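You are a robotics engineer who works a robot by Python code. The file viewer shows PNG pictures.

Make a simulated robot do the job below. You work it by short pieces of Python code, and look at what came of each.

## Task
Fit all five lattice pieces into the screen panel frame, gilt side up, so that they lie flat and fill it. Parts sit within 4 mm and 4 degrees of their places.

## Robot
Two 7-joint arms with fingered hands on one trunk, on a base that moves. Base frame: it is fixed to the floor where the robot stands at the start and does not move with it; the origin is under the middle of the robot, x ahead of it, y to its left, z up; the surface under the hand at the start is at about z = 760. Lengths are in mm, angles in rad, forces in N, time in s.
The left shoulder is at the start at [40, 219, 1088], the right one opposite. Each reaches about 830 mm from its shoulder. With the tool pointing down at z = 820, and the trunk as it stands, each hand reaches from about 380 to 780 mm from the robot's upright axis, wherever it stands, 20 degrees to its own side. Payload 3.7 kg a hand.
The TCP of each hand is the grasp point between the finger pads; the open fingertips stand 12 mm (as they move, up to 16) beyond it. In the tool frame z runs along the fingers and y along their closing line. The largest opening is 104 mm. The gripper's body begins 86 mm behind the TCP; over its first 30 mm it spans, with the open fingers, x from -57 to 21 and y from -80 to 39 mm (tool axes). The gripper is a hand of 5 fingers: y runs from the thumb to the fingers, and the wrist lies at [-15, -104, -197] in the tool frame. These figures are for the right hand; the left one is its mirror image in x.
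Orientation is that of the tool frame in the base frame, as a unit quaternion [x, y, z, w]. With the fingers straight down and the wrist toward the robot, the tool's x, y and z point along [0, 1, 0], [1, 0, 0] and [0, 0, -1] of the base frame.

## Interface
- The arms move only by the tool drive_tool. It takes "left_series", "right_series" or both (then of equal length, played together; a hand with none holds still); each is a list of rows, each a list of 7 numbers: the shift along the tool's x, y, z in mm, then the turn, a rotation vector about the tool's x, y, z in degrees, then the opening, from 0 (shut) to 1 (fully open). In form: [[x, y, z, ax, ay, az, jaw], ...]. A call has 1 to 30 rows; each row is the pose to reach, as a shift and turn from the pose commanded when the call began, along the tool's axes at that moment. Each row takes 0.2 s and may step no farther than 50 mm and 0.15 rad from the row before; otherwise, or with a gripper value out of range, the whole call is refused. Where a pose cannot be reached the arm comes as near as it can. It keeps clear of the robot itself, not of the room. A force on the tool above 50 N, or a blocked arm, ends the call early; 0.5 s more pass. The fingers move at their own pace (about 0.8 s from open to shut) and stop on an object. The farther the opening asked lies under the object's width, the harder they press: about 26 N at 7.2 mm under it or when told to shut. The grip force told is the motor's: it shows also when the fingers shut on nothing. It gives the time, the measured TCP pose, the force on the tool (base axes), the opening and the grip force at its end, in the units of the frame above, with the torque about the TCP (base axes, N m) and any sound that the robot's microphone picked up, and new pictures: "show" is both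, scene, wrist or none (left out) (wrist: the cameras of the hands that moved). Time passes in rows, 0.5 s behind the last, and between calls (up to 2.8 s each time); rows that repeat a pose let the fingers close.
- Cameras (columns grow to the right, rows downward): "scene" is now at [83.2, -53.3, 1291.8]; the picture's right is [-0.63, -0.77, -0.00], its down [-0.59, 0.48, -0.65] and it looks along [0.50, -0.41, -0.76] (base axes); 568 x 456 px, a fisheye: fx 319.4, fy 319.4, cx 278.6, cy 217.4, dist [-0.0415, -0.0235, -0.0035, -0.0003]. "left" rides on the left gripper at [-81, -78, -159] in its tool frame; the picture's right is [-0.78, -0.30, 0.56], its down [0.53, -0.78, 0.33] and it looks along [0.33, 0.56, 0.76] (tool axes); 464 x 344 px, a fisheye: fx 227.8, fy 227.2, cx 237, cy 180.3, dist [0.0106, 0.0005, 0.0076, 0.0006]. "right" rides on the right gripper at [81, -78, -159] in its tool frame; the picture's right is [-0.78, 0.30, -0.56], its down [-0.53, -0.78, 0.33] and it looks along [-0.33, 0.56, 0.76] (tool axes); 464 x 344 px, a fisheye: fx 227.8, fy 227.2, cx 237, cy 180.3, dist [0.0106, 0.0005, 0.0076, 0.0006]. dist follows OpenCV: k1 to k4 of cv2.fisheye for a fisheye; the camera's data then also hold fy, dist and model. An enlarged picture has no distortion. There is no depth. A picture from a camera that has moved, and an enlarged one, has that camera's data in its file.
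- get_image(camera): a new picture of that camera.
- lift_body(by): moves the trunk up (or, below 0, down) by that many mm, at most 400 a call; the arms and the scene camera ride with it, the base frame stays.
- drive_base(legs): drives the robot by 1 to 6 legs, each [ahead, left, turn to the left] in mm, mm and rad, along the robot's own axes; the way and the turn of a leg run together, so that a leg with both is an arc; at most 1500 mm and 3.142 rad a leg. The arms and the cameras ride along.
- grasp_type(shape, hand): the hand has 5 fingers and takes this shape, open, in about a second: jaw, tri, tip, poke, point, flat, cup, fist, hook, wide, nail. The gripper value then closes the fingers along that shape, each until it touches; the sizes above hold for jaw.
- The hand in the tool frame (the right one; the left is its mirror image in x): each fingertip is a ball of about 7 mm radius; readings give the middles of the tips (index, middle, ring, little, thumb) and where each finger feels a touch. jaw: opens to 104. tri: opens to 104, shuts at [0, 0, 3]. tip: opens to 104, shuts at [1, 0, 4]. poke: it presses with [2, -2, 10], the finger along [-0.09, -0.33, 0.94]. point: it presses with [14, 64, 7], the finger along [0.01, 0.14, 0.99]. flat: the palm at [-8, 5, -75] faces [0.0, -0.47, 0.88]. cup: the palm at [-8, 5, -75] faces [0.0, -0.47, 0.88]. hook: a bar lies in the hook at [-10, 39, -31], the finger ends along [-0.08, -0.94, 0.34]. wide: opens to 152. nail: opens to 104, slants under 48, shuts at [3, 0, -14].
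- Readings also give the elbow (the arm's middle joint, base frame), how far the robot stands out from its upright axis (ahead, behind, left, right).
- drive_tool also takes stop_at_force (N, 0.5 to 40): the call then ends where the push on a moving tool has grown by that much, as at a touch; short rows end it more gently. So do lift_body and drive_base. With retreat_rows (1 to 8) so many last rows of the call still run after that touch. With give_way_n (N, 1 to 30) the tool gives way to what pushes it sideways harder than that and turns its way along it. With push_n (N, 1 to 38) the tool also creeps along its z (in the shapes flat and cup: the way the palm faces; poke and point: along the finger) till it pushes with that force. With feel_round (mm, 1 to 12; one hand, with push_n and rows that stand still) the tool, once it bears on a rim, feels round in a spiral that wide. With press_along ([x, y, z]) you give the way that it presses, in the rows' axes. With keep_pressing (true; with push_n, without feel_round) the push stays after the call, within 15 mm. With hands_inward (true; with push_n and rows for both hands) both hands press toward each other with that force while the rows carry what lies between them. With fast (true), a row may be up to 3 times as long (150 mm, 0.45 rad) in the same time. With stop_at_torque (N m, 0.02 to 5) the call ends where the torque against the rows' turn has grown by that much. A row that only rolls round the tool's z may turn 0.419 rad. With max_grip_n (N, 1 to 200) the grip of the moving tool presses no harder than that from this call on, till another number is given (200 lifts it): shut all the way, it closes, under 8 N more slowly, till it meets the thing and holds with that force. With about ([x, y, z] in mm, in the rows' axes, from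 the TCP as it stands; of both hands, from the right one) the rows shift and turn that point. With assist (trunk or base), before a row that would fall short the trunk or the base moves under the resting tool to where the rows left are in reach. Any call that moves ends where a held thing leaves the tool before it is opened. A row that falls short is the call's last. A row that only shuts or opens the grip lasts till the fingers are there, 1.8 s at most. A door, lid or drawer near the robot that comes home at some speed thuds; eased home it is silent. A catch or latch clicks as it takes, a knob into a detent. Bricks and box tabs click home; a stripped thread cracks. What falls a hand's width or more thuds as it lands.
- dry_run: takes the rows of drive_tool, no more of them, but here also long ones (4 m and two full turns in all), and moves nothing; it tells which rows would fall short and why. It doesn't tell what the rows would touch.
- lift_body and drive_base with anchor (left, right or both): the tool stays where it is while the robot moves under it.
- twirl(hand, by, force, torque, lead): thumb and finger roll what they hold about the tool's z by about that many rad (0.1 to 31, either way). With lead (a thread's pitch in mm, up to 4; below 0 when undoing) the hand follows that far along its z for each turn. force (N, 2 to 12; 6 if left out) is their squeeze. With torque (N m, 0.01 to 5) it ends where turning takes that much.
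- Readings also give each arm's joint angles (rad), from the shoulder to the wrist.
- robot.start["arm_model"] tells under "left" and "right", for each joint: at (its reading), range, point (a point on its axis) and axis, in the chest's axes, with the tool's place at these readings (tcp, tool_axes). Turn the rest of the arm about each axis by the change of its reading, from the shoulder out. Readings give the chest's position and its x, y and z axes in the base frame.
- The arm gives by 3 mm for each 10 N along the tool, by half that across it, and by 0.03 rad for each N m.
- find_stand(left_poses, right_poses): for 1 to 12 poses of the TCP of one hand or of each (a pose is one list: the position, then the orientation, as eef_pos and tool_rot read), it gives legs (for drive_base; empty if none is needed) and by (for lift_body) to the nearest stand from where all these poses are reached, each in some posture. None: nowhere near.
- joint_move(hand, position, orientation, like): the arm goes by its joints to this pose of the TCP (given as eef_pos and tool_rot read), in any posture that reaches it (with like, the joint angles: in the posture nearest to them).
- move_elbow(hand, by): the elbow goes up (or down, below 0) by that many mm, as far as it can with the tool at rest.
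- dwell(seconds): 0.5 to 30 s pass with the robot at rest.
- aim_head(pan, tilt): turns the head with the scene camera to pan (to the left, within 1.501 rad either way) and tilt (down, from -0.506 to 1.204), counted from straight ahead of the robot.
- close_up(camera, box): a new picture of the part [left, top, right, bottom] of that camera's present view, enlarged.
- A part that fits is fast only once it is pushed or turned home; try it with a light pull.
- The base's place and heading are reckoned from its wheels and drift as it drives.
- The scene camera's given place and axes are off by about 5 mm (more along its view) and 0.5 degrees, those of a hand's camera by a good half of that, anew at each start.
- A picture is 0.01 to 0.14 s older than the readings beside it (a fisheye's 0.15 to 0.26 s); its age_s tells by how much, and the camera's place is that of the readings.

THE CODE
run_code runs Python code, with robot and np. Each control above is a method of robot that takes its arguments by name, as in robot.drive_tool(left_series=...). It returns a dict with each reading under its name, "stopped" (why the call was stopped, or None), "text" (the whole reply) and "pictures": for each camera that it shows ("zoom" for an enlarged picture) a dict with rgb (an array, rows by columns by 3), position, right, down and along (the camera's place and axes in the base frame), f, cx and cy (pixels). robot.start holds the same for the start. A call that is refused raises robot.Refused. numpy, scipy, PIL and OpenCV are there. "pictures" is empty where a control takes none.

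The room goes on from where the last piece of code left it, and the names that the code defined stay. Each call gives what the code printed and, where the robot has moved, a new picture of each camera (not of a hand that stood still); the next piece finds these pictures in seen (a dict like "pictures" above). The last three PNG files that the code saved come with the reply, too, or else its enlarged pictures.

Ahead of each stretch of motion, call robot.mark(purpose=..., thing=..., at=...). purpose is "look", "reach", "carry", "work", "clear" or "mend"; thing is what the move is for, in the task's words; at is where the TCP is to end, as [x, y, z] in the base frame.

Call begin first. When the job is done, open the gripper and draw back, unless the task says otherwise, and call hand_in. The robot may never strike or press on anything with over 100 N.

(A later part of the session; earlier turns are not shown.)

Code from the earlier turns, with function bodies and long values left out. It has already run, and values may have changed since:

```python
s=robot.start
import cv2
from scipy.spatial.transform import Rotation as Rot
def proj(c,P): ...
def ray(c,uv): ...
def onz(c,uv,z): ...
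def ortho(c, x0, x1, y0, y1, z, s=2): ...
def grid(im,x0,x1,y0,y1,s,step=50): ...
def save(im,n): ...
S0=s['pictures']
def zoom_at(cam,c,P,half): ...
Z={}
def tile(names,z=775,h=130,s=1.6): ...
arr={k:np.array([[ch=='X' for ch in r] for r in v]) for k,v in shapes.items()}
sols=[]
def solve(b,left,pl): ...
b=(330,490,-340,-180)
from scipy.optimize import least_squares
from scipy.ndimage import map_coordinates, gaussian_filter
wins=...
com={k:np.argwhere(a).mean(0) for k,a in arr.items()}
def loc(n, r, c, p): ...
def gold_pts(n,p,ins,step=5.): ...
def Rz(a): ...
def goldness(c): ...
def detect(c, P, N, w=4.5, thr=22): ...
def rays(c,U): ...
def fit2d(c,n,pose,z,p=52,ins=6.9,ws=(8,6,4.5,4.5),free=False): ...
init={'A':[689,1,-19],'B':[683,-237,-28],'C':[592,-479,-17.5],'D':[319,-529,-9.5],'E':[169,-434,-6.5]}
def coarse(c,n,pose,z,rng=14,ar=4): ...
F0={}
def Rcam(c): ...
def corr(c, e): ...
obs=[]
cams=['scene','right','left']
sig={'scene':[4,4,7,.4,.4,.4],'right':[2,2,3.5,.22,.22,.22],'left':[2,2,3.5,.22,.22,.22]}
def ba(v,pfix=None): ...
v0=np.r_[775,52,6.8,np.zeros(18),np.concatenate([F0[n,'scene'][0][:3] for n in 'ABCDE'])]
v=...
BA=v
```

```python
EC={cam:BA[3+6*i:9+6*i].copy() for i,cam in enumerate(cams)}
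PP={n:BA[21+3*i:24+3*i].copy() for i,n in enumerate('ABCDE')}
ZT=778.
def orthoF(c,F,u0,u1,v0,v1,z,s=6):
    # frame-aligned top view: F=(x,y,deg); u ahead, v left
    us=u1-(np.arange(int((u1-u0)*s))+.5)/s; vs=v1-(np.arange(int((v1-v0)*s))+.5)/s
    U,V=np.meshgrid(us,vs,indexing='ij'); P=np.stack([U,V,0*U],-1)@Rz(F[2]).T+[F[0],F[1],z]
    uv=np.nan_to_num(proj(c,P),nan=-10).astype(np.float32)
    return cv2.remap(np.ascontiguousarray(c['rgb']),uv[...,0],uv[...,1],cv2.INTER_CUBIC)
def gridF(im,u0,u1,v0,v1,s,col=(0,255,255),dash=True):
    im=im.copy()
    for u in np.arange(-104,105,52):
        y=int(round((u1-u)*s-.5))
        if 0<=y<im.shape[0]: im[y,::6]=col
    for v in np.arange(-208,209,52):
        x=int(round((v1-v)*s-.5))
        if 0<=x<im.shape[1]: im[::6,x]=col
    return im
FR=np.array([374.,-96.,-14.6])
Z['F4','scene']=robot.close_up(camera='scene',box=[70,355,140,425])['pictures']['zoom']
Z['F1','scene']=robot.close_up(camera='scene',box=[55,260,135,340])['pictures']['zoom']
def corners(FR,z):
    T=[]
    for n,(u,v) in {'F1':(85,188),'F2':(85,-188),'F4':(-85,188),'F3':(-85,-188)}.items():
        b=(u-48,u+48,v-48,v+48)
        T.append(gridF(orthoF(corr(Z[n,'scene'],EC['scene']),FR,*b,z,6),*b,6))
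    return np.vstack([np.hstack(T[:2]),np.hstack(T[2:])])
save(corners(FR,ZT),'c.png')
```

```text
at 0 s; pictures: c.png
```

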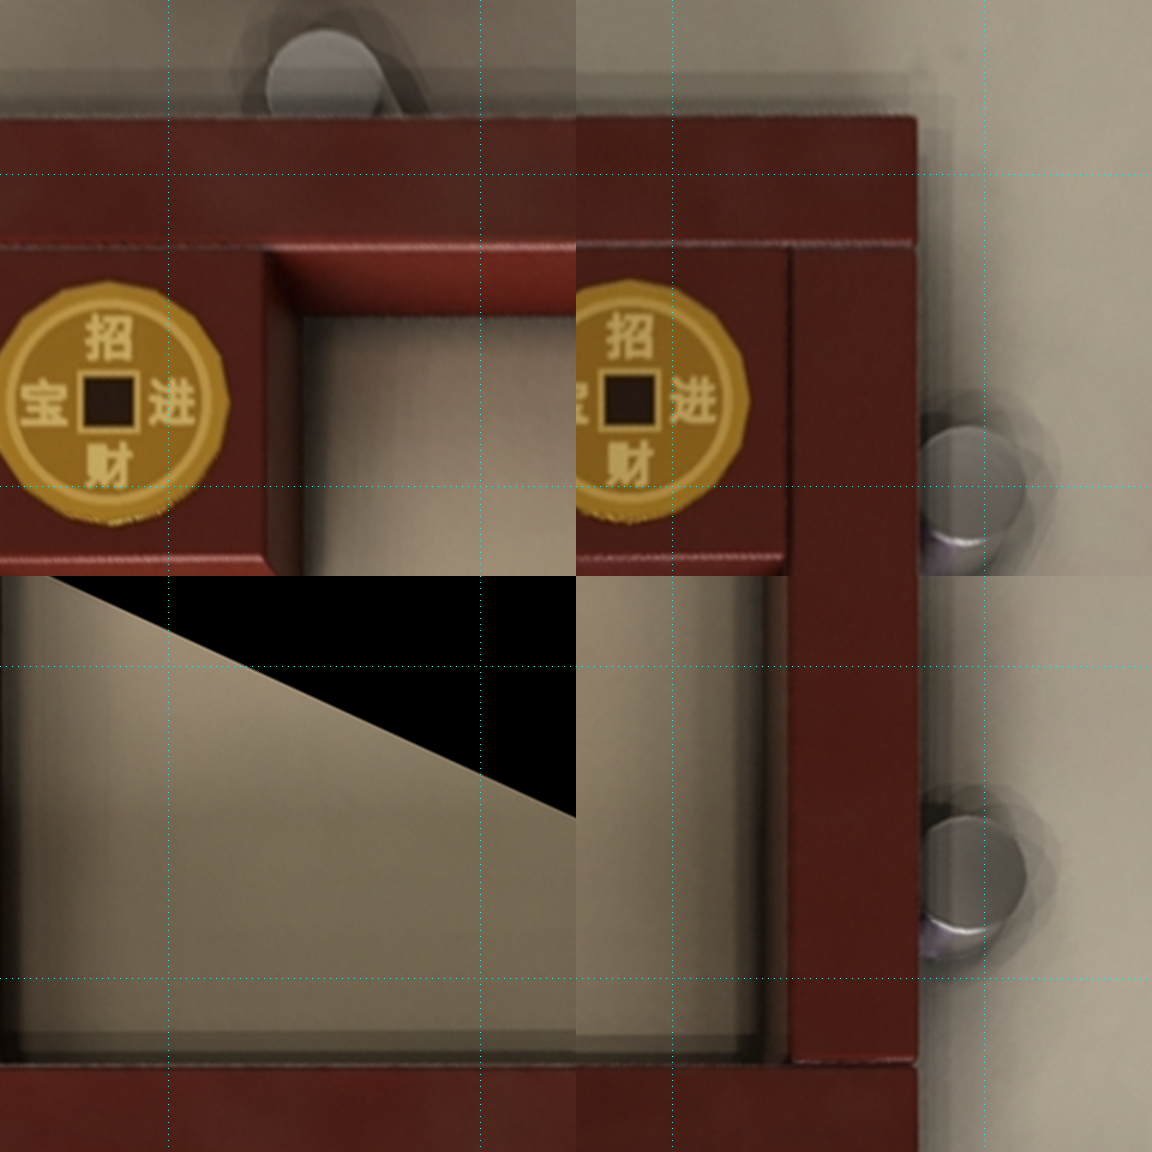

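```python
FR=np.r_[np.array([374.,-96,0])+Rz(-14.6)@[-13,34.4,0]]; FR[2]=-14.6
print(FR)
for cam in ['right','left']:
    Z['F2z',cam]=zoom_at(cam,S0[cam],[402,-254,778],30)
Z['F2z','scene']=zoom_at('scene',S0['scene'],[402,-254,778],45)
T=[]
b=(30,140,-240,-135)
for cam in cams:
    T.append(gridF(orthoF(corr(Z['F2z',cam],EC[cam]),FR,*b,ZT,4),*b,4))
save(np.hstack(T),'c.png')
def coin(c,FR,u,v,z):
    b=(u-26,u+26,v-26,v+26); s=8
    im=orthoF(c,FR,*b,z,s).astype(float); g=im[...,1]-im[...,2]
    m=(g>0.5*np.percentile(g,85)).astype(np.uint8)
    cs,_=cv2.findContours(m,cv2.RETR_EXTERNAL,cv2.CHAIN_APPROX_NONE); cc=max(cs,key=cv2.contourArea)
    (x,y),ax,_=cv2.fitEllipse(cc)
    P=Rz(FR[2])@[b[1]-(y+.5)/s,b[3]-(x+.5)/s,0]+[FR[0],FR[1],z]
    return P,np.array(ax)/s
def tri(L):
    A=np.zeros((3,3));bb=np.zeros(3)
    for o,P in L:
        d=(P-o)/np.linalg.norm(P-o); M=np.eye(3)-np.outer(d,d); A+=M; bb+=M@o
    return np.linalg.solve(A,bb)
L=[]
for cam in cams:
    c=corr(Z['F2z',cam],EC[cam]); P,ax=coin(c,FR,79,-183,ZT); print(cam,P,ax); L.append((c['position'],P))
print(tri(L))
c=corr(Z['F1','scene'],EC['scene']); print(coin(c,FR,79,183,ZT))
```

```text
[370.09 -59.43 -14.6 ]
scene [ 400.48 -256.74  778.  ] [39.78 40.13]
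right [ 398.81 -253.84  778.  ] [40.03 40.37]
left [ 397.33 -256.12  778.  ] [40.08 40.63]
[ 397.79 -255.08  782.07]
(array([492.56,  98.19, 778.  ]), array([39.83, 40.42]))
at 0 s; pictures: c.png
```

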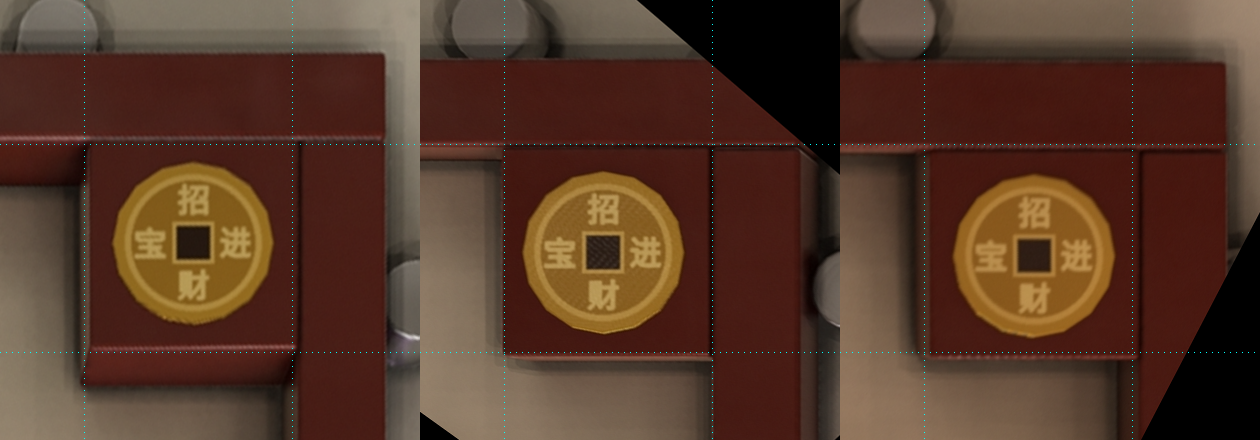

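```python
ZF=781.7
cS=lambda k: corr(Z[k,'scene'],EC['scene'])
P2,_=coin(cS('F2z'),FR,79,-183,ZF+.3); P1,_=coin(cS('F1'),FR,79,183,ZF+.3)
d=P1-P2; ang=np.degrees(np.arctan2(d[1],d[0]))-90; print(np.linalg.norm(d),ang)
FR=(P1+P2)/2-Rz(ang)@[78,0,0]; FR[2]=ang; print(FR)
def corners(FR,z,h=40,s=7):
    T=[]
    for n,(u,v) in {'F1':(85,188),'F2z':(85,-188),'F4':(-92,195),'F3':(-92,-195)}.items():
        b=(u-h,u+h,v-h,v+h)
        T.append(gridF(orthoF(cS(n),FR,*b,z,s),*b,s))
    return np.vstack([np.hstack(T[:2]),np.hstack(T[2:])])
save(corners(FR,ZF),'c.png')
# piece C, cell lines
def piece_view(c,n,pose,z,s=6,m=12):
    R_,C_=arr[n].shape; a=loc(n,-.5,-.5,52); b=loc(n,R_-.5,C_-.5,52)
    bb=(b[0]-m,a[0]+m,b[1]-m,a[1]+m); im=orthoF(c,pose,*bb,z,s)
    for r in range(R_+1): im[int(round((m+52*r)*s-.5)),::6]=(0,255,255)
    for q in range(C_+1): im[::6,int(round((m+52*q)*s-.5))]=(0,255,255)
    return im
Z['Dz','right']=zoom_at('right',S0['right'],[320,-520,778],42)
save(piece_view(corr(Z['Dz','right'],EC['right']),'D',PP['D'],ZT,7),'p.png')
save(piece_view(cS('E'),'E',PP['E'],ZT,6),'p2.png')
```

```text
363.821809051463 -14.544149138804457
[368.17 -59.5  -14.54]
at 0 s; pictures: c.png, p.png, p2.png
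```

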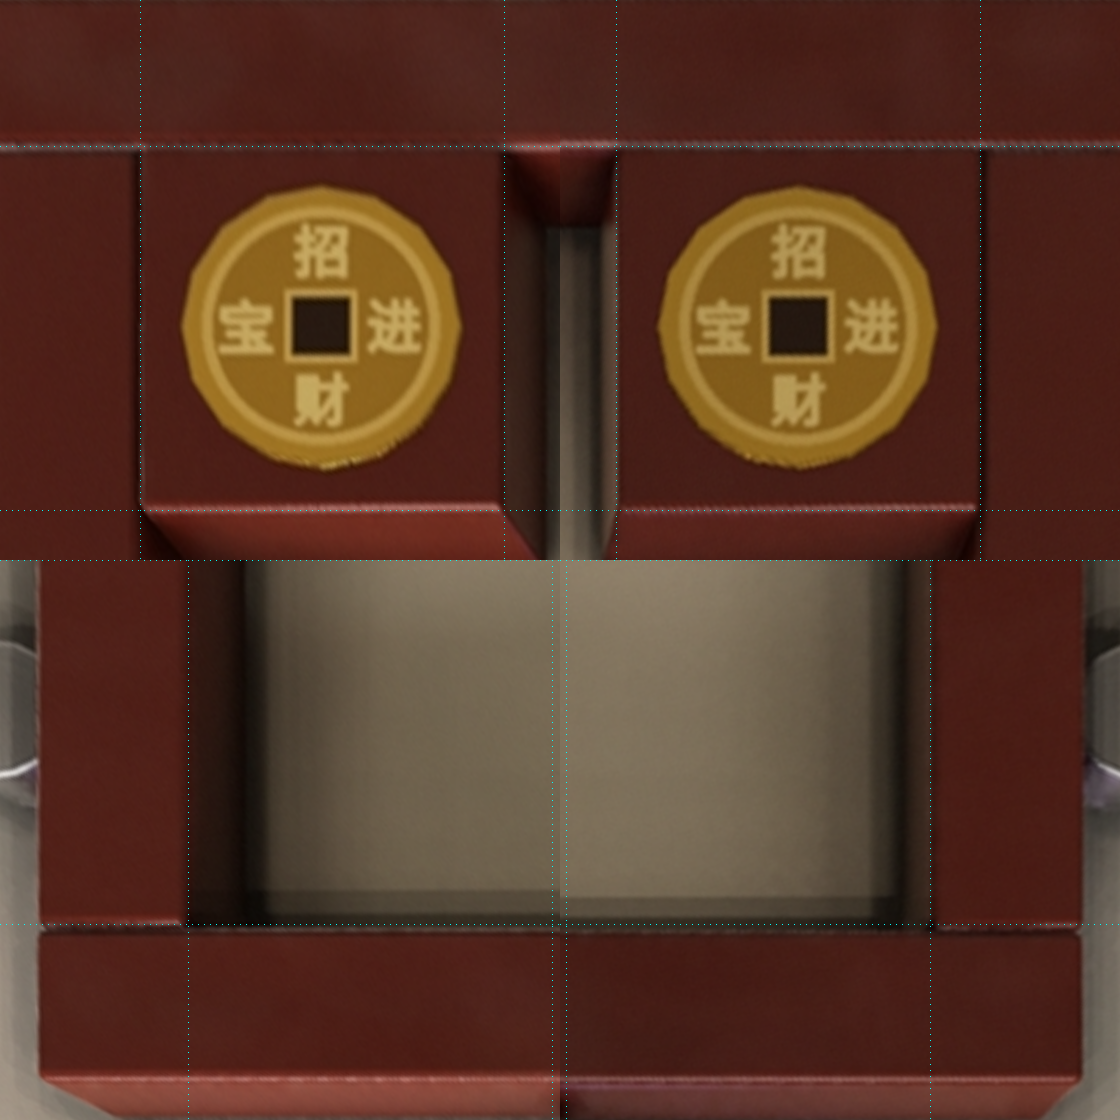

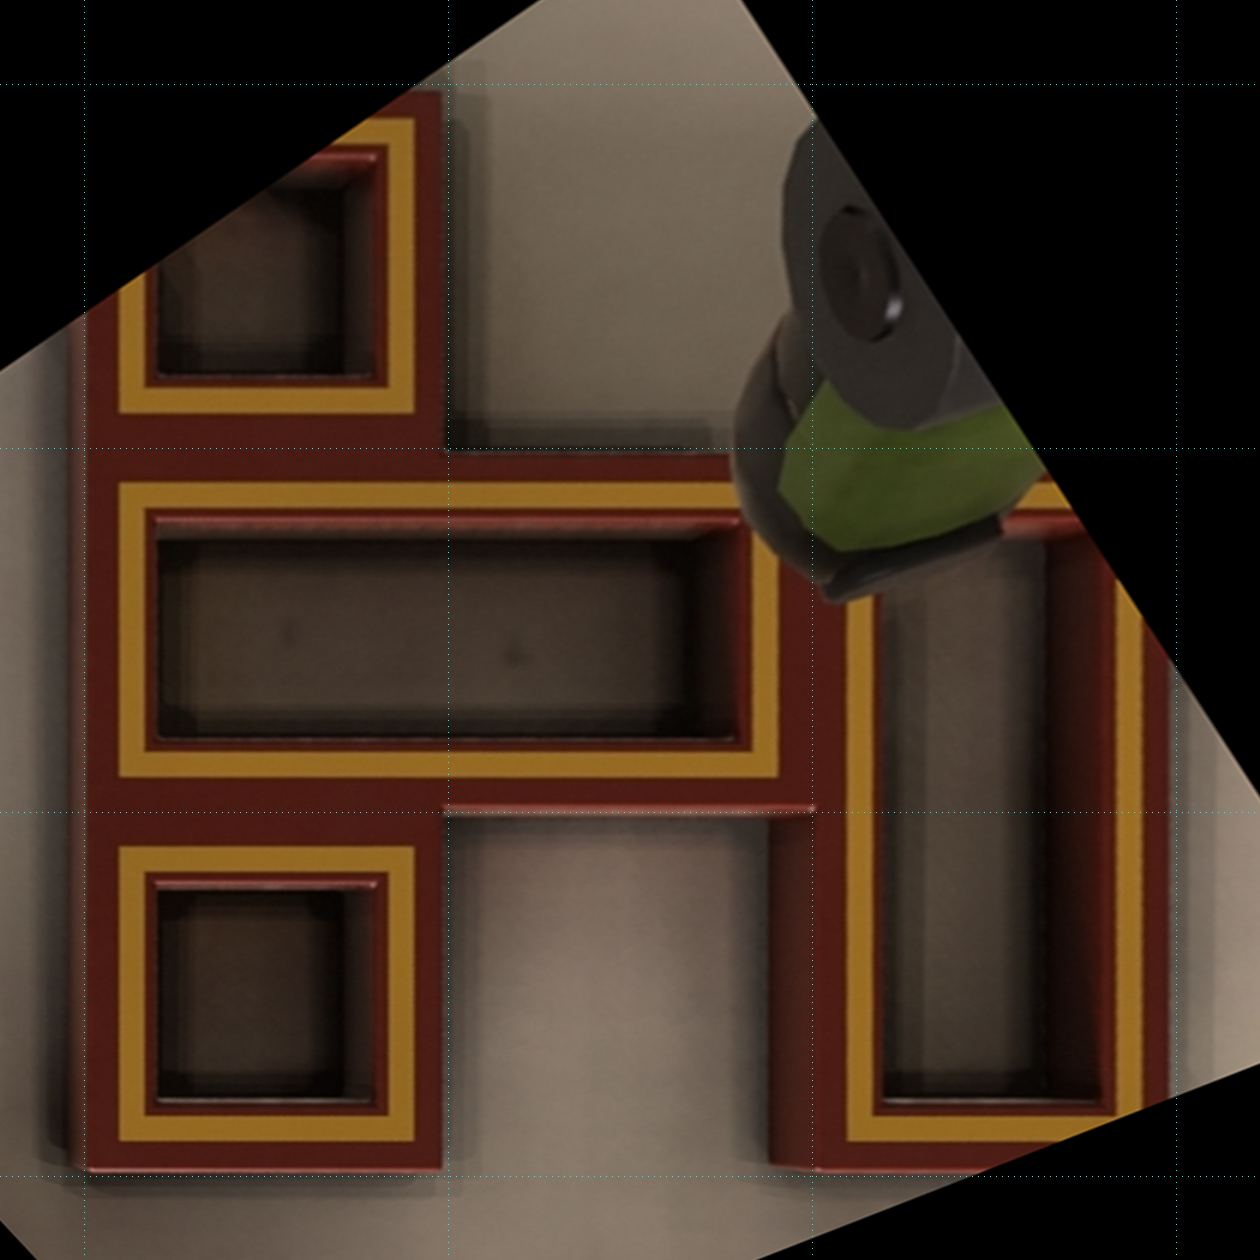

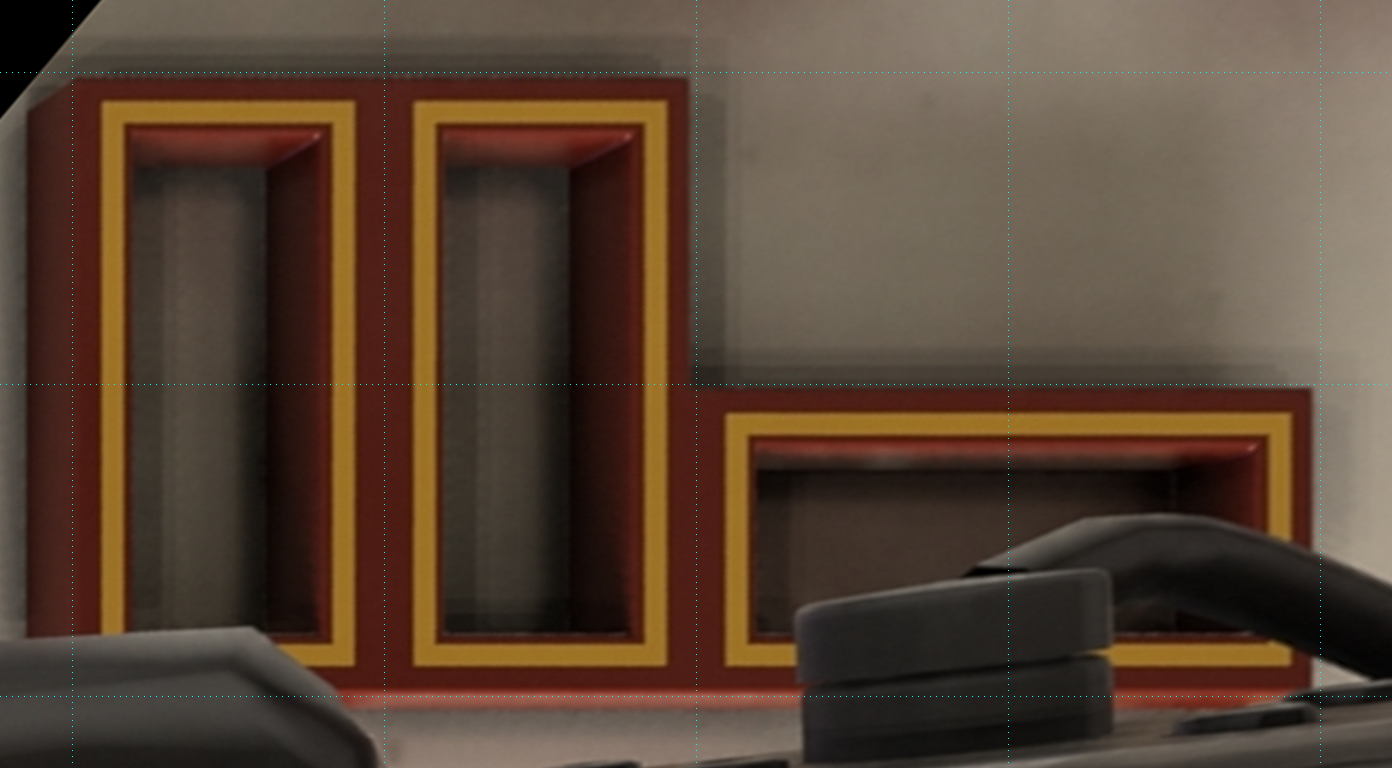

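```python
AM=s['arm_model']
def rodr(a,t):
    K=np.array([[0,-a[2],a[1]],[a[2],0,-a[0]],[-a[1],a[0],0]]); return np.eye(3)+np.sin(t)*K+(1-np.cos(t))*K@K
AMn={h:{k:np.array(v) for k,v in AM[h].items()} for h in AM}
for h in AMn: AMn[h]['axis']/=np.linalg.norm(AMn[h]['axis'],axis=1)[:,None]
def fk(h,q):
    m=AMn[h]; R=np.eye(3); t=np.zeros(3); pts=[];axs=[]
    for i in range(7):
        p=m['point'][i]; a=m['axis'][i]; pts.append(R@p+t); axs.append(R@a)
        Ri=rodr(a,q[i]-m['at'][i]); t=t+R@(p-Ri@p); R=R@Ri
    return R@m['tcp']+t, R@m['tool_axes'].T, np.array(pts),np.array(axs)
R0=np.array([[0,1,0],[1,0,0],[0,0,-1.]]).T
def Rtool(psi): return Rz(psi)@R0
def rv(R):
    c=np.clip((np.trace(R)-1)/2,-1,1); th=np.arccos(c); w=np.array([R[2,1]-R[1,2],R[0,2]-R[2,0],R[1,0]-R[0,1]])/2
    n=np.linalg.norm(w); return w/n*th if n>1e-9 else w
def ik(h,p,R,q0,chest=np.array([1.4,-2.2,1087.]),it=60,mar=0.05,center=0.0):
    lo,hi=AMn[h]['range'].T; lo=lo+mar; hi=hi-mar; q=np.clip(np.array(q0,float),lo,hi); p=np.asarray(p)-chest
    for k in range(it):
        t,Rt,pts,axs=fk(h,q); e=np.r_[(p-t)/300,rv(R@Rt.T)]
        if np.abs(e).max()<5e-4 and (center==0 or k>it//3): break
        J=np.vstack([np.cross(axs,t-pts).T/300,axs.T]); W=np.ones(7)
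        g=-center*((q-(lo+hi)/2)/((hi-lo)/2))**5 if k<=it//3 else np.zeros(7)
        for _ in range(3):
            Jw=J*W; dq=g*W+Jw.T@np.linalg.solve(Jw@Jw.T+2e-3*np.eye(6),e-Jw@g)
            bad=((q+dq<lo)&(q<=lo+1e-6))|((q+dq>hi)&(q>=hi-1e-6))
            if not (bad&(W>0)).any(): break
            W[bad]=0
        n=np.abs(dq).max(); q=np.clip(q+dq*min(1,.3/max(n,1e-9)),lo,hi)
    return q,np.abs(e).max()<4e-3,pts+chest
def place_pose(n,FR=None):
    FR=globals()['FR'] if FR is None else FR
    b,p=sols[0]; rc=np.argwhere(b==n).mean(0)
    P=Rz(FR[2])@[-(rc[0]-1.5)*52,-(rc[1]-3.5)*52,0]
    return np.array([FR[0]+P[0],FR[1]+P[1],FR[2]+90*p[n][0]])
for n in 'ABCDE': print(n,PP[n],place_pose(n),(place_pose(n)[2]-PP[n][2]+180)%360-180)
def yawrange(h,p,chest):
    q0=AMn[h]['at']; st=AMn[h]['tcp']+[1.4,-2.2,1087.]
    sg=1 if h=='right' else -1
    best=None
    for psi0 in (0,30*sg,60*sg,-40*sg):
        q=q0.copy()
        for a in np.linspace(0,1,8): q,ok,_=ik(h,st+(np.array(p)-st)*a,Rtool(psi0*a),q,chest,center=.1,it=30)
        if ok: best=psi0; break
    if best is None: return None
    out=[]
    for d in (-1,1):
        qq=q.copy(); psi=best
        while abs(psi)<270:
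            q2,ok,_=ik(h,p,Rtool(psi+10*d),qq,chest,center=.1,it=30)
            if not ok: break
            qq=q2; psi+=10*d
        out.append(psi)
    return out
import time; t=time.time()
for ch in ([1.4,-2.2,1087.],[1.4,-2.2,1000.],[-80,-2.2,1087.]):
    print(ch)
    for n in 'ABCDE':
        print(n,[(h,yawrange(h,np.r_[PP[n][:2],775],np.array(ch)),yawrange(h,np.r_[place_pose(n)[:2],778],np.array(ch))) for h in ('left','right')])
print(time.time()-t)
```

```text
A [676.82   5.65 -19.03] [425.67  24.07  75.46] 94.48682480312164
B [ 668.95 -240.94  -26.5 ] [361.05  85.6  165.46] -168.0437887755288
C [ 583.28 -483.06  -17.6 ] [ 411.66 -133.46  255.46] -86.93948389499832
D [ 322.23 -538.35   -9.83] [ 316.57 -189.37  165.46] 175.2861998265862
E [ 170.46 -435.57   -6.89] [300.74 -77.82 -14.54] -7.654922411097687
[1.4, -2.2, 1087.0]
A [('left', [-30, 30], [-70, 270]), ('right', None, None)]
B [('left', None, [-70, 270]), ('right', None, None)]
C [('left', None, [-70, 40]), ('right', None, [40, 70])]
D [('left', None, [-90, 0]), ('right', [-150, 160], [40, 270])]
E [('left', None, [-120, 270]), ('right', [-10, 200], [50, 270])]
[1.4, -2.2, 1000.0]
A [('left', [-30, 40], [-60, 270]), ('right', None, None)]
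B [('left', None, [-60, 270]), ('right', None, None)]
C [('left', None, [-70, 40]), ('right', [-70, 20], [-10, 120])]
D [('left', None, [-90, 0]), ('right', [-200, 160], [60, 180])]
E [('left', None, [-90, 270]), ('right', [10, 120], None)]
[-80, -2.2, 1087.0]
A [('left', None, [-50, 130]), ('right', None, None)]
B [('left', None, [-60, 270]), ('right', None, None)]
C [('left', None, [-60, 40]), ('right', None, None)]
D [('left', None, [-80, 10]), ('right', [-170, 150], [0, 110])]
E [('left', None, [-80, 270]), ('right', [-30, 200], None)]
17.385814905166626
at 0 s; pictures: none, as the robot has not moved
```

```python
def lsq_pt(P,A):
    M=sum(np.eye(3)-np.outer(a,a) for a in A); b=sum((np.eye(3)-np.outer(a,a))@p for p,a in zip(P,A)); x=np.linalg.solve(M,b)
    return x,[np.linalg.norm(np.cross(x-p,a)) for p,a in zip(P,A)]
for h in AMn:
    t,R,pts,axs=fk(h,np.zeros(7)); print(h,t); print(R); print(pts); print(axs)
    print(lsq_pt(pts[:3],axs[:3]),lsq_pt(pts[4:],axs[4:]))
```

```text
left [   4.18  204.66 -830.33]
[[ 0.   0.8 -0.6]
 [ 1.  -0.  -0. ]
 [-0.  -0.6 -0.8]]
[[  38.6   153.      0.3 ]
 [  38.55  221.6     0.16]
 [  38.73  221.3   -95.01]
 [  58.96  220.75 -317.06]
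 [  39.04  220.58 -410.78]
 [  39.25  220.15 -609.92]
 [  39.36  220.   -664.96]]
[[ 0. -1.  0.]
 [ 1. -0.  0.]
 [-0.  0.  1.]
 [ 0. -1.  0.]
 [-0.  0.  1.]
 [-0. -1.  0.]
 [-0.  0.  1.]]
(array([ 38.61, 221.56,   0.16]), [np.float64(0.01301076943192558), np.float64(0.0452744667865095), np.float64(0.04615485398451777)]) (array([  39.28,  220.13, -609.92]), [np.float64(0.01845511435076751), np.float64(0.02925980602382349), np.float64(0.017340338107890405)])
right [   4.45 -203.62 -829.41]
[[-0.   0.8 -0.6]
 [ 1.  -0.  -0. ]
 [-0.  -0.6 -0.8]]
[[  38.6  -148.2     1.  ]
 [  38.59 -216.7     1.1 ]
 [  38.74 -216.97  -94.02]
 [  59.01 -217.48 -316.1 ]
 [  39.2  -217.62 -409.82]
 [  39.49 -218.12 -608.93]
 [  39.58 -218.27 -663.97]]
[[ 0. -1.  0.]
 [-1.  0. -0.]
 [ 0. -0. -1.]
 [ 0. -1.  0.]
 [ 0. -0. -1.]
 [ 0. -1.  0.]
 [ 0. -0. -1.]]
(array([  38.61, -216.73,    1.13]), [np.float64(0.026059872788555472), np.float64(0.03613355856192669), np.float64(0.026731006112637914)]) (array([  39.48, -218.11, -608.93]), [np.float64(0.03836519932790072), np.float64(0.0018859089367559514), np.float64(0.03741070011302075)])
at 0 s; pictures: none, as the robot has not moved
```

```python
def Ry_(t): c,s_=np.cos(t),np.sin(t); return np.array([[c,0,s_],[0,1,0],[-s_,0,c]])
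RT0=np.array([[0,.8,-.6],[1,0,0],[0,-.6,-.8]]); RT0=np.array([[0,.7986,-.6018],[1,0,0],[0,-.6018,-.7986]])
PHI=np.radians(np.arange(-180,180,5.))
def ikall(h,p,R,chest=(1.4,-2.2,1087.),head=0.):
    sg=1 if h=='left' else -1
    Rb=Rz(head); p=Rb.T@(np.asarray(p,float)-chest); R=Rb.T@R
    S=np.array([38.6,221.6 if sg>0 else -216.7,.5]); W=p+R@[15*sg,-104,-197.4]; d=W-S; L=np.linalg.norm(d)
    a=np.array([20,0,-317.]); b=np.array([-20,0,-293.]); la,lb=np.linalg.norm(a),np.linalg.norm(b)
    c=(L*L-la*la-lb*lb)/(2*la*lb)
    if abs(c)>1: return None
    q4=np.arccos(c)+np.arctan2(20,317)+np.arctan2(20,293)
    w0=a+Ry_(-q4)@b; e1=w0/np.linalg.norm(w0); e2=np.array([0,1.,0]); B0=np.stack([e1,e2,np.cross(e1,e2)],1)
    f1=d/L; f2=np.cross([0,0,1.],f1); f2/=np.linalg.norm(f2); f3=np.cross(f1,f2)
    F2=np.cos(PHI)[:,None]*f2+np.sin(PHI)[:,None]*f3
    Rs=np.stack([np.broadcast_to(f1,F2.shape),F2,np.cross(f1,F2)],2)@B0.T
    # Rs = Ry(a)Rx(b)Rz(c)
    bb=np.arcsin(np.clip(-Rs[:,1,2],-1,1)); aa=np.arctan2(Rs[:,0,2],Rs[:,2,2]); cc=np.arctan2(Rs[:,1,0],Rs[:,1,1])
    Rw=np.transpose(Rs@Ry_(-q4),(0,2,1))@R@RT0.T
    be=np.arccos(np.clip(Rw[:,2,2],-1,1)); al=np.arctan2(Rw[:,1,2],Rw[:,0,2]); ga=np.arctan2(Rw[:,2,1],-Rw[:,2,0])
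    wrap=lambda x,c=0:(x-c+np.pi)%(2*np.pi)-np.pi+c
    Q=np.zeros((2,2,len(PHI),7))
    for i in range(2):
        A_,B_,C_=(aa,bb,cc) if i==0 else (aa+np.pi,np.pi-bb,cc+np.pi)
        for j in range(2):
            al_,be_,ga_=(al,be,ga) if j==0 else (al+np.pi,-be,ga+np.pi)
            Q[i,j]=np.stack([wrap(-A_,.9),wrap(sg*B_,1),wrap(sg*C_),np.full(len(PHI),q4),wrap(sg*al_),-be_,wrap(sg*ga_)],1)
    lo,hi=AMn[h]['range'].T; M=np.minimum(Q-lo,hi-Q).min(-1)
    return Q,M,(S+Rs@a)@Rb.T+chest
for h in ('left','right'):
    Q,M,E=ikall(h,s[h+'_eef_pos'],Rot.from_quat(s[h+'_tool_rot']).as_matrix())
    d=np.abs(Q-s[h+'_joint angles']).max(-1); i=np.unravel_index(d.argmin(),d.shape); print(h,i,Q[i],s[h+'_joint angles'],E[i[2]],np.degrees(PHI[i[2]]))
def ymap(h,p,chest,head=0,mar=.08):
    out=['','']
    for psi in range(-180,180,10):
        r=ikall(h,p,Rtool(psi),np.array(chest,float),head)
        for j in range(2):
            out[j]+=('|' if psi%90==0 else '')+('.' if r is None else '#' if r[1][:,j].max()>mar else '-')
    return out
for ch in ([1.4,-2.2,1087.],[1.4,-2.2,1000.]):
    print(ch)
    for n in 'ABCDE':
        for h in ('left','right'):
            print(n,h[0],'pick ',*ymap(h,np.r_[PP[n][:2],772],ch)); print(n,h[0],'place',*ymap(h,np.r_[place_pose(n)[:2],776],ch))
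```

```text
left (np.int64(0), np.int64(1), np.int64(54)) [ 1.85  0.16 -1.37  1.5  -1.94  1.68 -1.86] [1.845, 0.168, -1.351, 1.517, -1.948, 1.693, -1.857] [ 342.48  250.09 1179.45] 90.0
right (np.int64(0), np.int64(0), np.int64(26)) [ 0.11  1.27  0.59  1.95  1.34 -1.7   0.2 ] [0.106, 1.276, 0.593, 1.963, 1.349, -1.698, 0.22] [  66.14 -524.57 1005.22] -50.0
[1.4, -2.2, 1087.0]
A l pick  |.........|....#####|####.....|......... |.........|....##-##|####.....|.........
A l place |#########|#########|#########|#---##### |#########|#########|#########|#########
A r pick  |.........|.......##|######...|......... |.........|.......##|###-##...|.........
A r place |######---|-########|#########|######### |#########|#########|#########|#########
B l pick  |.........|.........|.........|......... |.........|.........|.........|.........
B l place |#########|#########|#######--|--####### |#########|#########|#########|#########
B r pick  |.........|..#######|######...|......... |.........|..#######|######...|.........
B r place |#####----|---######|#########|######### |#####----|--#######|#########|#########
C l pick  |.........|.........|.........|......... |.........|.........|.........|.........
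C l place |.-#######|#########|#####----|--....... |.-#######|#########|#####----|--.......
C r pick  |.......##|#########|#####....|......... |.......##|#########|#####....|.........
C r place |######---|-########|#########|######### |#########|#########|#########|#########
D l pick  |.........|.........|.........|......... |.........|.........|.........|.........
D l place |--#######|#########|#--------|--------- |--#######|#########|#--------|---------
D r pick  |#########|#########|#########|######### |#########|#########|#########|#########
D r place |#########|---#-----|-----####|######### |#########|####-----|-----####|#########
E l pick  |.......--|-------..|.........|......... |.......--|-------..|.........|.........
E l place |#########|#########|#####----|--####### |#########|#########|#######--|--#######
E r pick  |######---|---------|#########|######### |######---|---------|#########|#########
E r place |#########|##---###-|------###|######### |#########|########-|------###|#########
[1.4, -2.2, 1000.0]
A l pick  |.........|...######|####-....|......... |.........|...######|####-....|.........
A l place |#########|#########|#########|##--##### |#########|#########|#########|#########
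A r pick  |.........|......###|######...|......... |.........|......###|######...|.........
A r place |######---|#########|#########|######### |#########|#########|#########|#########
B l pick  |.........|.........|.........|......... |.........|.........|.........|.........
B l place |#########|######---|-########|#-####### |#########|######---|-########|#########
B r pick  |.........|.########|#######..|......... |.........|.########|#######..|.........
B r place |#####----|---######|#########|######### |#####----|--#######|#########|#########
C l pick  |.........|.........|.........|......... |.........|.........|.........|.........
C l place |--#######|#########|#####----|----....- |--#######|#########|#####----|----....-
C r pick  |......###|#########|######...|......... |......###|#########|######...|.........
C r place |######---|#########|#########|######### |#########|#########|#########|#########
D l pick  |.........|.........|.........|......... |.........|.........|.........|.........
D l place |--#######|#########|---------|--------- |--#######|#########|---------|---------
D r pick  |#########|#########|#########|######### |#########|#########|#########|#########
D r place |#########|---------|-------##|######### |#########|###------|-------##|#########
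E l pick  |......---|--------.|.........|......... |......---|--------.|.........|.........
E l place |#########|#########|######---|--####### |#########|#########|#######--|--#######
E r pick  |####-----|---------|-########|######### |####-----|---------|-########|#########
E r place |#########|#--###---|--------#|######### |#########|######---|---------|#########
at 0 s; pictures: none, as the robot has not moved
```

```python
# grasp: (row, col) of the wall's middle, hand turn against the piece, wall width
sw=5.625/52
G={'A_dbl':('A',.5,.93,0,21),'B_notch':('B',.5-sw,.93,0,9.75),'B_dbl':('B',.5,.07,0,21),
   'C_notch':('C',1.07,.5-sw,-90,9.75),'C_tip':('C',1.5,.1,0,21),'C_sq':('C',1.5+sw,1,0,9.75),'C_out':('C',1.07,.5-sw,90,9.75),
   'D_dbl':('D',1.07,1.5,-90,21),'D_sgl':('D',.5+sw,.85,0,9.75),'E_dbl':('E',.667,.5,90,21),'E_dbl2':('E',.667,.5,-90,21)}
def gpose(g,pose,z):
    n,r,c,a,w=G[g]; P=Rz(pose[2])@loc(n,r,c,52)+[pose[0],pose[1],z]; return P,pose[2]+a
def dp(h,path,j,chest,q0=None):
    prev=None; hist=[]
    for p,psi in path:
        r=ikall(h,p,Rtool(psi),np.array(chest,float))
        if r is None: return None
        Q=r[0][0,j]; M=r[1][0,j].copy()
        if prev is None:
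            V=M if q0 is None else np.where(np.abs(Q-q0).max(1)<.3,M,-9); bk=None
        else:
            ok=np.abs(Q[:,None]-prev[0][None]).max(-1)<.35
            sc=np.where(ok,prev[1][None],-9)-1e-3*np.abs(Q[:,None]-prev[0][None]).sum(-1); bk=sc.argmax(1); V=np.minimum(sc.max(1),M)
        prev=(Q,V); hist.append((Q,bk,r[2]))
    k=V.argmax(); qs=[];es=[]
    for Q,bk,E in hist[::-1]:
        qs.append(Q[k]); es.append(E[k])
        if bk is not None: k=bk[k]
    return V.max(),np.array(qs[::-1]),np.array(es[::-1])
def carry(g,turn):
    n=G[g][0]; a,pa=gpose(g,PP[n],775); b,pb=gpose(g,place_pose(n),779); d=(pb-pa)%360
    if turn<0: d-=360
    return [(a,pa)]+[(a+(b-a)*t+[0,0,40],pa+d*t) for t in np.linspace(0,1,50)]+[(b,pa+d)],pa,pa+d
for g in G:
    for h in (['left','right'] if g[0]=='A' else ['right']):
        for turn in (1,-1):
            path,pa,pb=carry(g,turn)
            if abs(pb-pa)>300: continue
            for j in (0,1):
                o=[dp(h,path,j,[1.4,-2.2,z]) for z in (1000,1087,1170)]
                if any(x is not None and x[0]>0 for x in o):
                    print(g,h,'flip',j,round(pa),round(pb),[None if x is None else round(float(x[0]),2) for x in o], *( [] if o[1] is None else [o[1][1][0],o[1][1][-1],o[1][2][-1].round()]))
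```

```text
A_dbl left flip 0 -19 75 [0.23, 0.13, 0.11] [ 1.36  0.06 -1.54  0.68  1.17 -0.81  0.41] [ 1.97 -0.23 -2.4   1.61  1.87 -1.32  2.87] [ 327.  133. 1191.]
A_dbl left flip 1 -19 75 [0.31, 0.31, -0.02] [ 1.49  0.03 -1.96  0.68 -1.59  0.66 -2.68] [ 1.78 -0.07 -2.18  1.61 -1.51  1.58 -0.22] [ 350.  180. 1142.]
A_dbl right flip 0 -19 75 [0.19, None, None]
B_notch right flip 0 -27 165 [0.45, 0.43, 0.39] [ 1.37  0.43 -1.58  0.96  0.86 -1.09  1.21] [ 1.29  0.03 -1.55  1.3   1.94 -1.54 -1.64] [ 345. -208. 1000.]
B_notch right flip 1 -27 -195 [0.17, 0.22, 0.22] [ 1.45  0.42 -1.77  0.96 -2.15  1.02 -1.88] [ 1.76 -0.13 -2.25  1.3  -0.42  1.15  1.12] [ 349. -161. 1134.]
B_dbl right flip 0 -27 165 [0.5, 0.57, 0.49] [ 1.38  0.29 -1.59  0.81  0.88 -1.08  1.2 ] [ 1.39  0.17 -1.69  1.46  2.06 -1.44 -1.68] [ 350. -253. 1028.]
B_dbl right flip 1 -27 -195 [0.16, 0.24, 0.25] [ 1.44  0.28 -1.77  0.81 -2.12  1.02 -1.89] [ 1.8  -0.01 -2.27  1.46 -0.46  1.1   1.11] [ 352. -201. 1146.]
C_notch right flip 0 -108 165 [0.36, 0.31, None] [ 1.38  0.45 -1.6   0.35  0.99 -1.53  1.86] [ 1.43  0.55 -1.71  1.43  2.06 -1.63 -2.04] [ 317. -368. 1044.]
C_notch right flip 1 -108 -195 [0.12, 0.21, None] [ 1.47  0.42 -2.16  0.35 -1.64  1.44 -1.25] [ 1.76  0.42 -2.28  1.43 -0.68  1.35  0.88] [ 333. -333. 1132.]
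C_tip right flip 0 -18 -105 [0.08, 0.0, -0.06] [ 1.15  1.1  -1.33  1.32  1.02 -0.86  0.7 ] [ 1.98 -0.07 -2.55  1.59  2.11 -1.3   3.  ] [ 336. -187. 1199.]
C_tip right flip 1 -18 -105 [0.3, 0.33, 0.36] [ 1.49  1.1  -1.85  1.32 -2.    0.71 -2.33] [ 1.78  0.15 -2.23  1.59 -1.35  1.6  -0.02] [ 351. -251. 1141.]
C_sq right flip 0 -18 255 [-0.01, 0.03, 0.01] [ 1.08  1.17 -1.25  1.29  1.09 -0.82  0.56] [ 1.51  0.26 -1.87  1.73  1.57 -1.91 -2.97] [ 350. -283. 1064.]
C_sq right flip 0 -18 -105 [0.03, -0.06, -0.14] [ 1.08  1.17 -1.25  1.29  1.09 -0.82  0.56] [ 2.09 -0.22 -2.63  1.73  2.27 -1.15  3.04] [ 315. -141. 1226.]
C_sq right flip 1 -18 -105 [0.31, 0.33, 0.35] [ 1.59  1.16 -2.01  1.29 -1.87  0.62 -2.45] [ 1.8   0.12 -2.22  1.73 -1.31  1.57  0.13] [ 351. -241. 1148.]
D_dbl right flip 0 -100 75 [-0.03, 0.01, 0.15] [-0.32  1.51 -0.02  1.87  0.85 -1.6   2.14] [ 0.1   0.32 -0.02  2.27  1.01 -1.89 -0.71] [  90. -319.  790.]
D_dbl right flip 1 -100 -285 [-0.12, -0.1, 0.3] [-0.32  1.51 -0.02  1.87 -2.29  1.6  -1.01] [ 1.25  1.2  -1.65  2.27 -1.73  0.73  2.85] [ 167. -507. 1044.]
D_sgl right flip 0 -10 165 [0.39, 0.5, 0.6] [-0.49  0.9   0.7   1.85  1.02 -1.16 -0.  ] [ 1.5   0.84 -1.87  1.97  2.03 -1.42 -1.87] [ 265. -442. 1066.]
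D_sgl right flip 1 -10 165 [0.05, 0.23, 0.33] [ 0.11  0.42  0.9   1.85 -2.55  1.69  2.64] [ 1.08  0.85 -1.34  1.97 -1.29  1.7   1.38] [ 240. -443.  986.]
D_sgl right flip 1 -10 -195 [-0.26, -0.01, 0.11] [-1.05  1.19  0.85  1.85 -1.95  0.77 -2.91] [ 1.5   0.84 -1.87  1.97 -1.11  1.42  1.27] [ 265. -442. 1066.]
E_dbl right flip 0 83 75 [-0.02, 0.02, 0.15] [-0.86  0.8   0.9   2.1   1.75 -1.67 -1.48] [ 0.25  0.33 -0.5   2.29  0.84 -1.69 -0.37] [ 131. -312.  798.]
E_dbl right flip 1 83 75 [-0.1, 0.02, 0.15] [-0.86  0.8   0.9   2.1  -1.39  1.67  1.66] [ 0.25  0.33 -0.5   2.29 -2.31  1.69  2.77] [ 131. -312.  798.]
at 0 s; pictures: none, as the robot has not moved
```

```python
from scipy.spatial.transform import Slerp
ST=dict(s)
def meas(h,r=None):
    r=r or ST; return np.array(r[h+'_eef_pos'],float),Rot.from_quat(r[h+'_tool_rot']).as_matrix()
CMD={h:meas(h) for h in ('left','right')}
def rows_from(h,poses,base=None):
    p0,R0_=base or CMD[h]
    return [[*map(float,R0_.T@(np.asarray(p)-p0)),*map(float,np.degrees(Rot.from_matrix(R0_.T@R).as_rotvec())),float(j)] for p,R,j in poses]
def yawof(R): return np.degrees(np.arctan2(R[1,1],R[0,1]))
def line(a,pa,b,pb,n,j=1): return [(np.asarray(a)+(np.asarray(b)-a)*t,Rtool(pa+(pb-pa)*t),j) for t in np.linspace(0,1,n+1)[1:]]
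def dry(h,poses):
    try: return robot.dry_run(**{h+'_series':rows_from(h,poses)})['text']
    except robot.Refused as e: return 'REFUSED '+str(e)
p0=CMD['right'][0]; up=np.array([0,0,50.])
for g,turn in (('C_notch',1),('C_tip',-1),('B_notch',1),('D_dbl',1),('D_sgl',1),('E_dbl',-1)):
    path,pa,pb=carry(g,turn); a=path[0][0]; b=path[-1][0]
    P=line(p0,0,a+up,pa,8)+[(a,Rtool(pa),1)]+[(a+up,Rtool(pa),1)]+line(a+up,pa,b+up,pb,14)+[(b,Rtool(pb),1)]
    print(g,dry('right',P)); print()
```

```text
C_notch every row is in reach
right fingertips at the last pose, as now bent (base frame): [[346.0, -136.0, 779.0], [350.0, -119.0, 778.0], [354.0, -103.0, 782.0], [360.0, -89.0, 801.0], [461.0, -159.0, 780.0]]

C_tip right hand would fall short: row 23, 24, 25 (row 23: the arm would meet the other arm; short by 27.0 mm and 0.105 rad; another posture of the arm reaches the last pose; with assist the robot looks for a place from which the rows are in reach)
right fingertips at the last pose, as now bent (base frame): [[416.0, -184.0, 779.0], [399.0, -181.0, 778.0], [382.0, -177.0, 782.0], [368.0, -171.0, 801.0], [439.0, -70.0, 780.0]]

B_notch right hand would fall short: row 22, 23, 24 (row 22: the arm would meet the other arm; short by 20.0 mm and 0.14 rad; another posture of the arm reaches the last pose; with assist the robot looks for a place from which the rows are in reach)
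right fingertips at the last pose, as now bent (base frame): [[285.0, 87.0, 779.0], [289.0, 104.0, 778.0], [293.0, 121.0, 782.0], [299.0, 135.0, 801.0], [400.0, 64.0, 780.0]]

D_dbl right hand would fall short: row 18, 19 (row 18: joint 4 at its end (1 is at the shoulder); short by 9.0 mm and 0.052 rad; another posture of the arm reaches the last pose; with assist the robot looks for a place from which the rows are in reach)
right fingertips at the last pose, as now bent (base frame): [[328.0, -96.0, 779.0], [345.0, -99.0, 778.0], [361.0, -103.0, 782.0], [375.0, -109.0, 801.0], [304.0, -210.0, 780.0]]

D_sgl every row is in reach
right fingertips at the last pose, as now bent (base frame): [[230.0, -171.0, 779.0], [233.0, -154.0, 778.0], [237.0, -138.0, 782.0], [243.0, -124.0, 801.0], [345.0, -195.0, 780.0]]

E_dbl every row is in reach
right fingertips at the last pose, as now bent (base frame): [[317.0, 15.0, 779.0], [334.0, 11.0, 778.0], [350.0, 7.0, 782.0], [364.0, 1.0, 801.0], [293.0, -100.0, 780.0]]
at 0 s; pictures: scene
```

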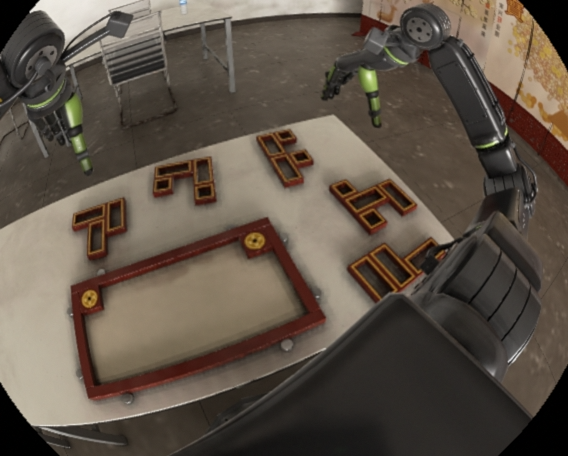

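```python
LPARK=(np.array([500.,340,980]),-50)
def dry2(PR,PL):
    PL=PL+[PL[-1]]*(len(PR)-len(PL))
    try: return robot.dry_run(right_series=rows_from('right',PR),left_series=rows_from('left',PL))['text'].split('\n')[0]
    except robot.Refused as e: return 'REFUSED '+str(e)
PL=line(CMD['left'][0],0,*LPARK,8)
for g,turn in (('C_notch',1),('C_tip',-1),('C_sq',-1),('B_notch',1)):
    path,pa,pb=carry(g,turn); a=path[0][0]; b=path[-1][0]
    P=line(p0,0,a+up,pa,8)+[(a,Rtool(pa),1)]+[(a+up,Rtool(pa),1)]+line(a+up,pa,b+up,pb,14)+[(b,Rtool(pb),1)]
    print(g,a,b,dry2(P,PL)); print()
```

```text
C_notch [ 595.42 -490.1   775.  ] [ 405.28 -145.95  779.  ] left hand would fall short: row 6, 7, 8, 9, 10, 11, 12, 13, 14, 15, 16, 17, 18, 19, 20, 21, 22, 23, 24, 25 (row 6: joint 7 at its end (1 is at the shoulder); short by 8.0 mm and 0.035 rad; another posture of the arm reaches the last pose; with assist the robot looks for a place from which the rows are in reach)

C_tip [ 578.69 -468.88  775.  ] [ 425.58 -128.12  779.  ] left hand would fall short: row 6, 7, 8, 9, 10, 11, 12, 13, 14, 15, 16, 17, 18, 19, 20, 21, 22, 23, 24, 25 (row 6: joint 7 at its end (1 is at the shoulder); short by 10.0 mm and 0.017 rad; another posture of the arm reaches the last pose; with assist the robot looks for a place from which the rows are in reach)

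C_sq [ 559.18 -511.78  775.  ] [ 381.69 -110.92  779.  ] left hand would fall short: row 6, 7, 8, 9, 10, 11, 12, 13, 14, 15, 16, 17, 18, 19, 20, 21, 22, 23, 24, 25 (row 6: joint 7 at its end (1 is at the shoulder); short by 10.0 mm and 0.017 rad; another posture of the arm reaches the last pose; with assist the robot looks for a place from which the rows are in reach)

B_notch [ 687.23 -236.3   775.  ] [344.13  77.28 779.  ] left hand would fall short: row 6, 7, 8, 9, 10, 11, 12, 13, 14, 15, 16, 17, 18, 19, 20, 21, 22, 23, 24, 25 (row 6: joint 7 at its end (1 is at the shoulder); short by 8.0 mm and 0.035 rad; another posture of the arm reaches the last pose; with assist the robot looks for a place from which the rows are in reach)
at 0 s; pictures: scene
```

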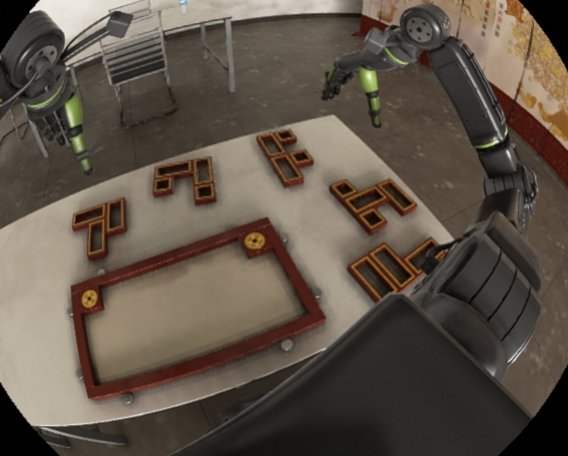

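```python
LPARK=(np.array([520.,330,1000]),15)
PL=line(CMD['left'][0],0,*LPARK,8)
for g,turn in (('C_notch',1),('C_tip',-1),('C_sq',-1),('B_notch',1)):
    path,pa,pb=carry(g,turn); a=path[0][0]; b=path[-1][0]
    P=line(p0,0,a+up,pa,8)+[(a,Rtool(pa),1)]+[(a+up,Rtool(pa),1)]+line(a+up,pa,b+up,pb,14)+[(b,Rtool(pb),1)]
    print(g,a,b,dry2(P,PL)); print()
path,pa,pb=carry('A_dbl',1); a=path[0][0]; b=path[-1][0]
P=line(CMD['left'][0],0,*LPARK,5)+line(*LPARK,a+up,pa,6)+[(a,Rtool(pa),1)]+[(a+up,Rtool(pa),1)]+line(a+up,pa,b+up,pb,10)+[(b,Rtool(pb),1)]
print(dry('left',P))
P=line(p0,0,a+up,pa,8)+[(a,Rtool(pa),1)]+[(a+up,Rtool(pa),1)]+line(a+up,pa,b+up,pb,14)+[(b,Rtool(pb),1)]
print('A right',dry2(P,line(CMD['left'][0],0,*LPARK,4)))
```

```text
C_notch [ 595.42 -490.1   775.  ] [ 405.28 -145.95  779.  ] every row is in reach

C_tip [ 578.69 -468.88  775.  ] [ 425.58 -128.12  779.  ] right hand would fall short: row 24, 25 (row 24: joint 6, 7 at its end (1 is at the shoulder); short by 27.0 mm and 0.105 rad; another posture of the arm reaches the last pose; with assist the robot looks for a place from which the rows are in reach)

C_sq [ 559.18 -511.78  775.  ] [ 381.69 -110.92  779.  ] right hand would fall short: row 23, 24, 25 (row 23: joint 6, 7 at its end (1 is at the shoulder); short by 33.0 mm and 0.105 rad; another posture of the arm reaches the last pose; with assist the robot looks for a place from which the rows are in reach)

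B_notch [ 687.23 -236.3   775.  ] [344.13  77.28 779.  ] every row is in reach

every row is in reach
left fingertips at the last pose, as now bent (base frame): [[435.0, 91.0, 777.0], [419.0, 96.0, 775.0], [403.0, 102.0, 779.0], [387.0, 102.0, 798.0], [400.0, -21.0, 778.0]]
A right right hand would fall short: row 9 (row 9: the arm is stretched; short by 9.0 mm and 0.0 rad; another posture of the arm reaches the last pose; with assist the robot looks for a place from which the rows are in reach)
at 0 s; pictures: scene
```

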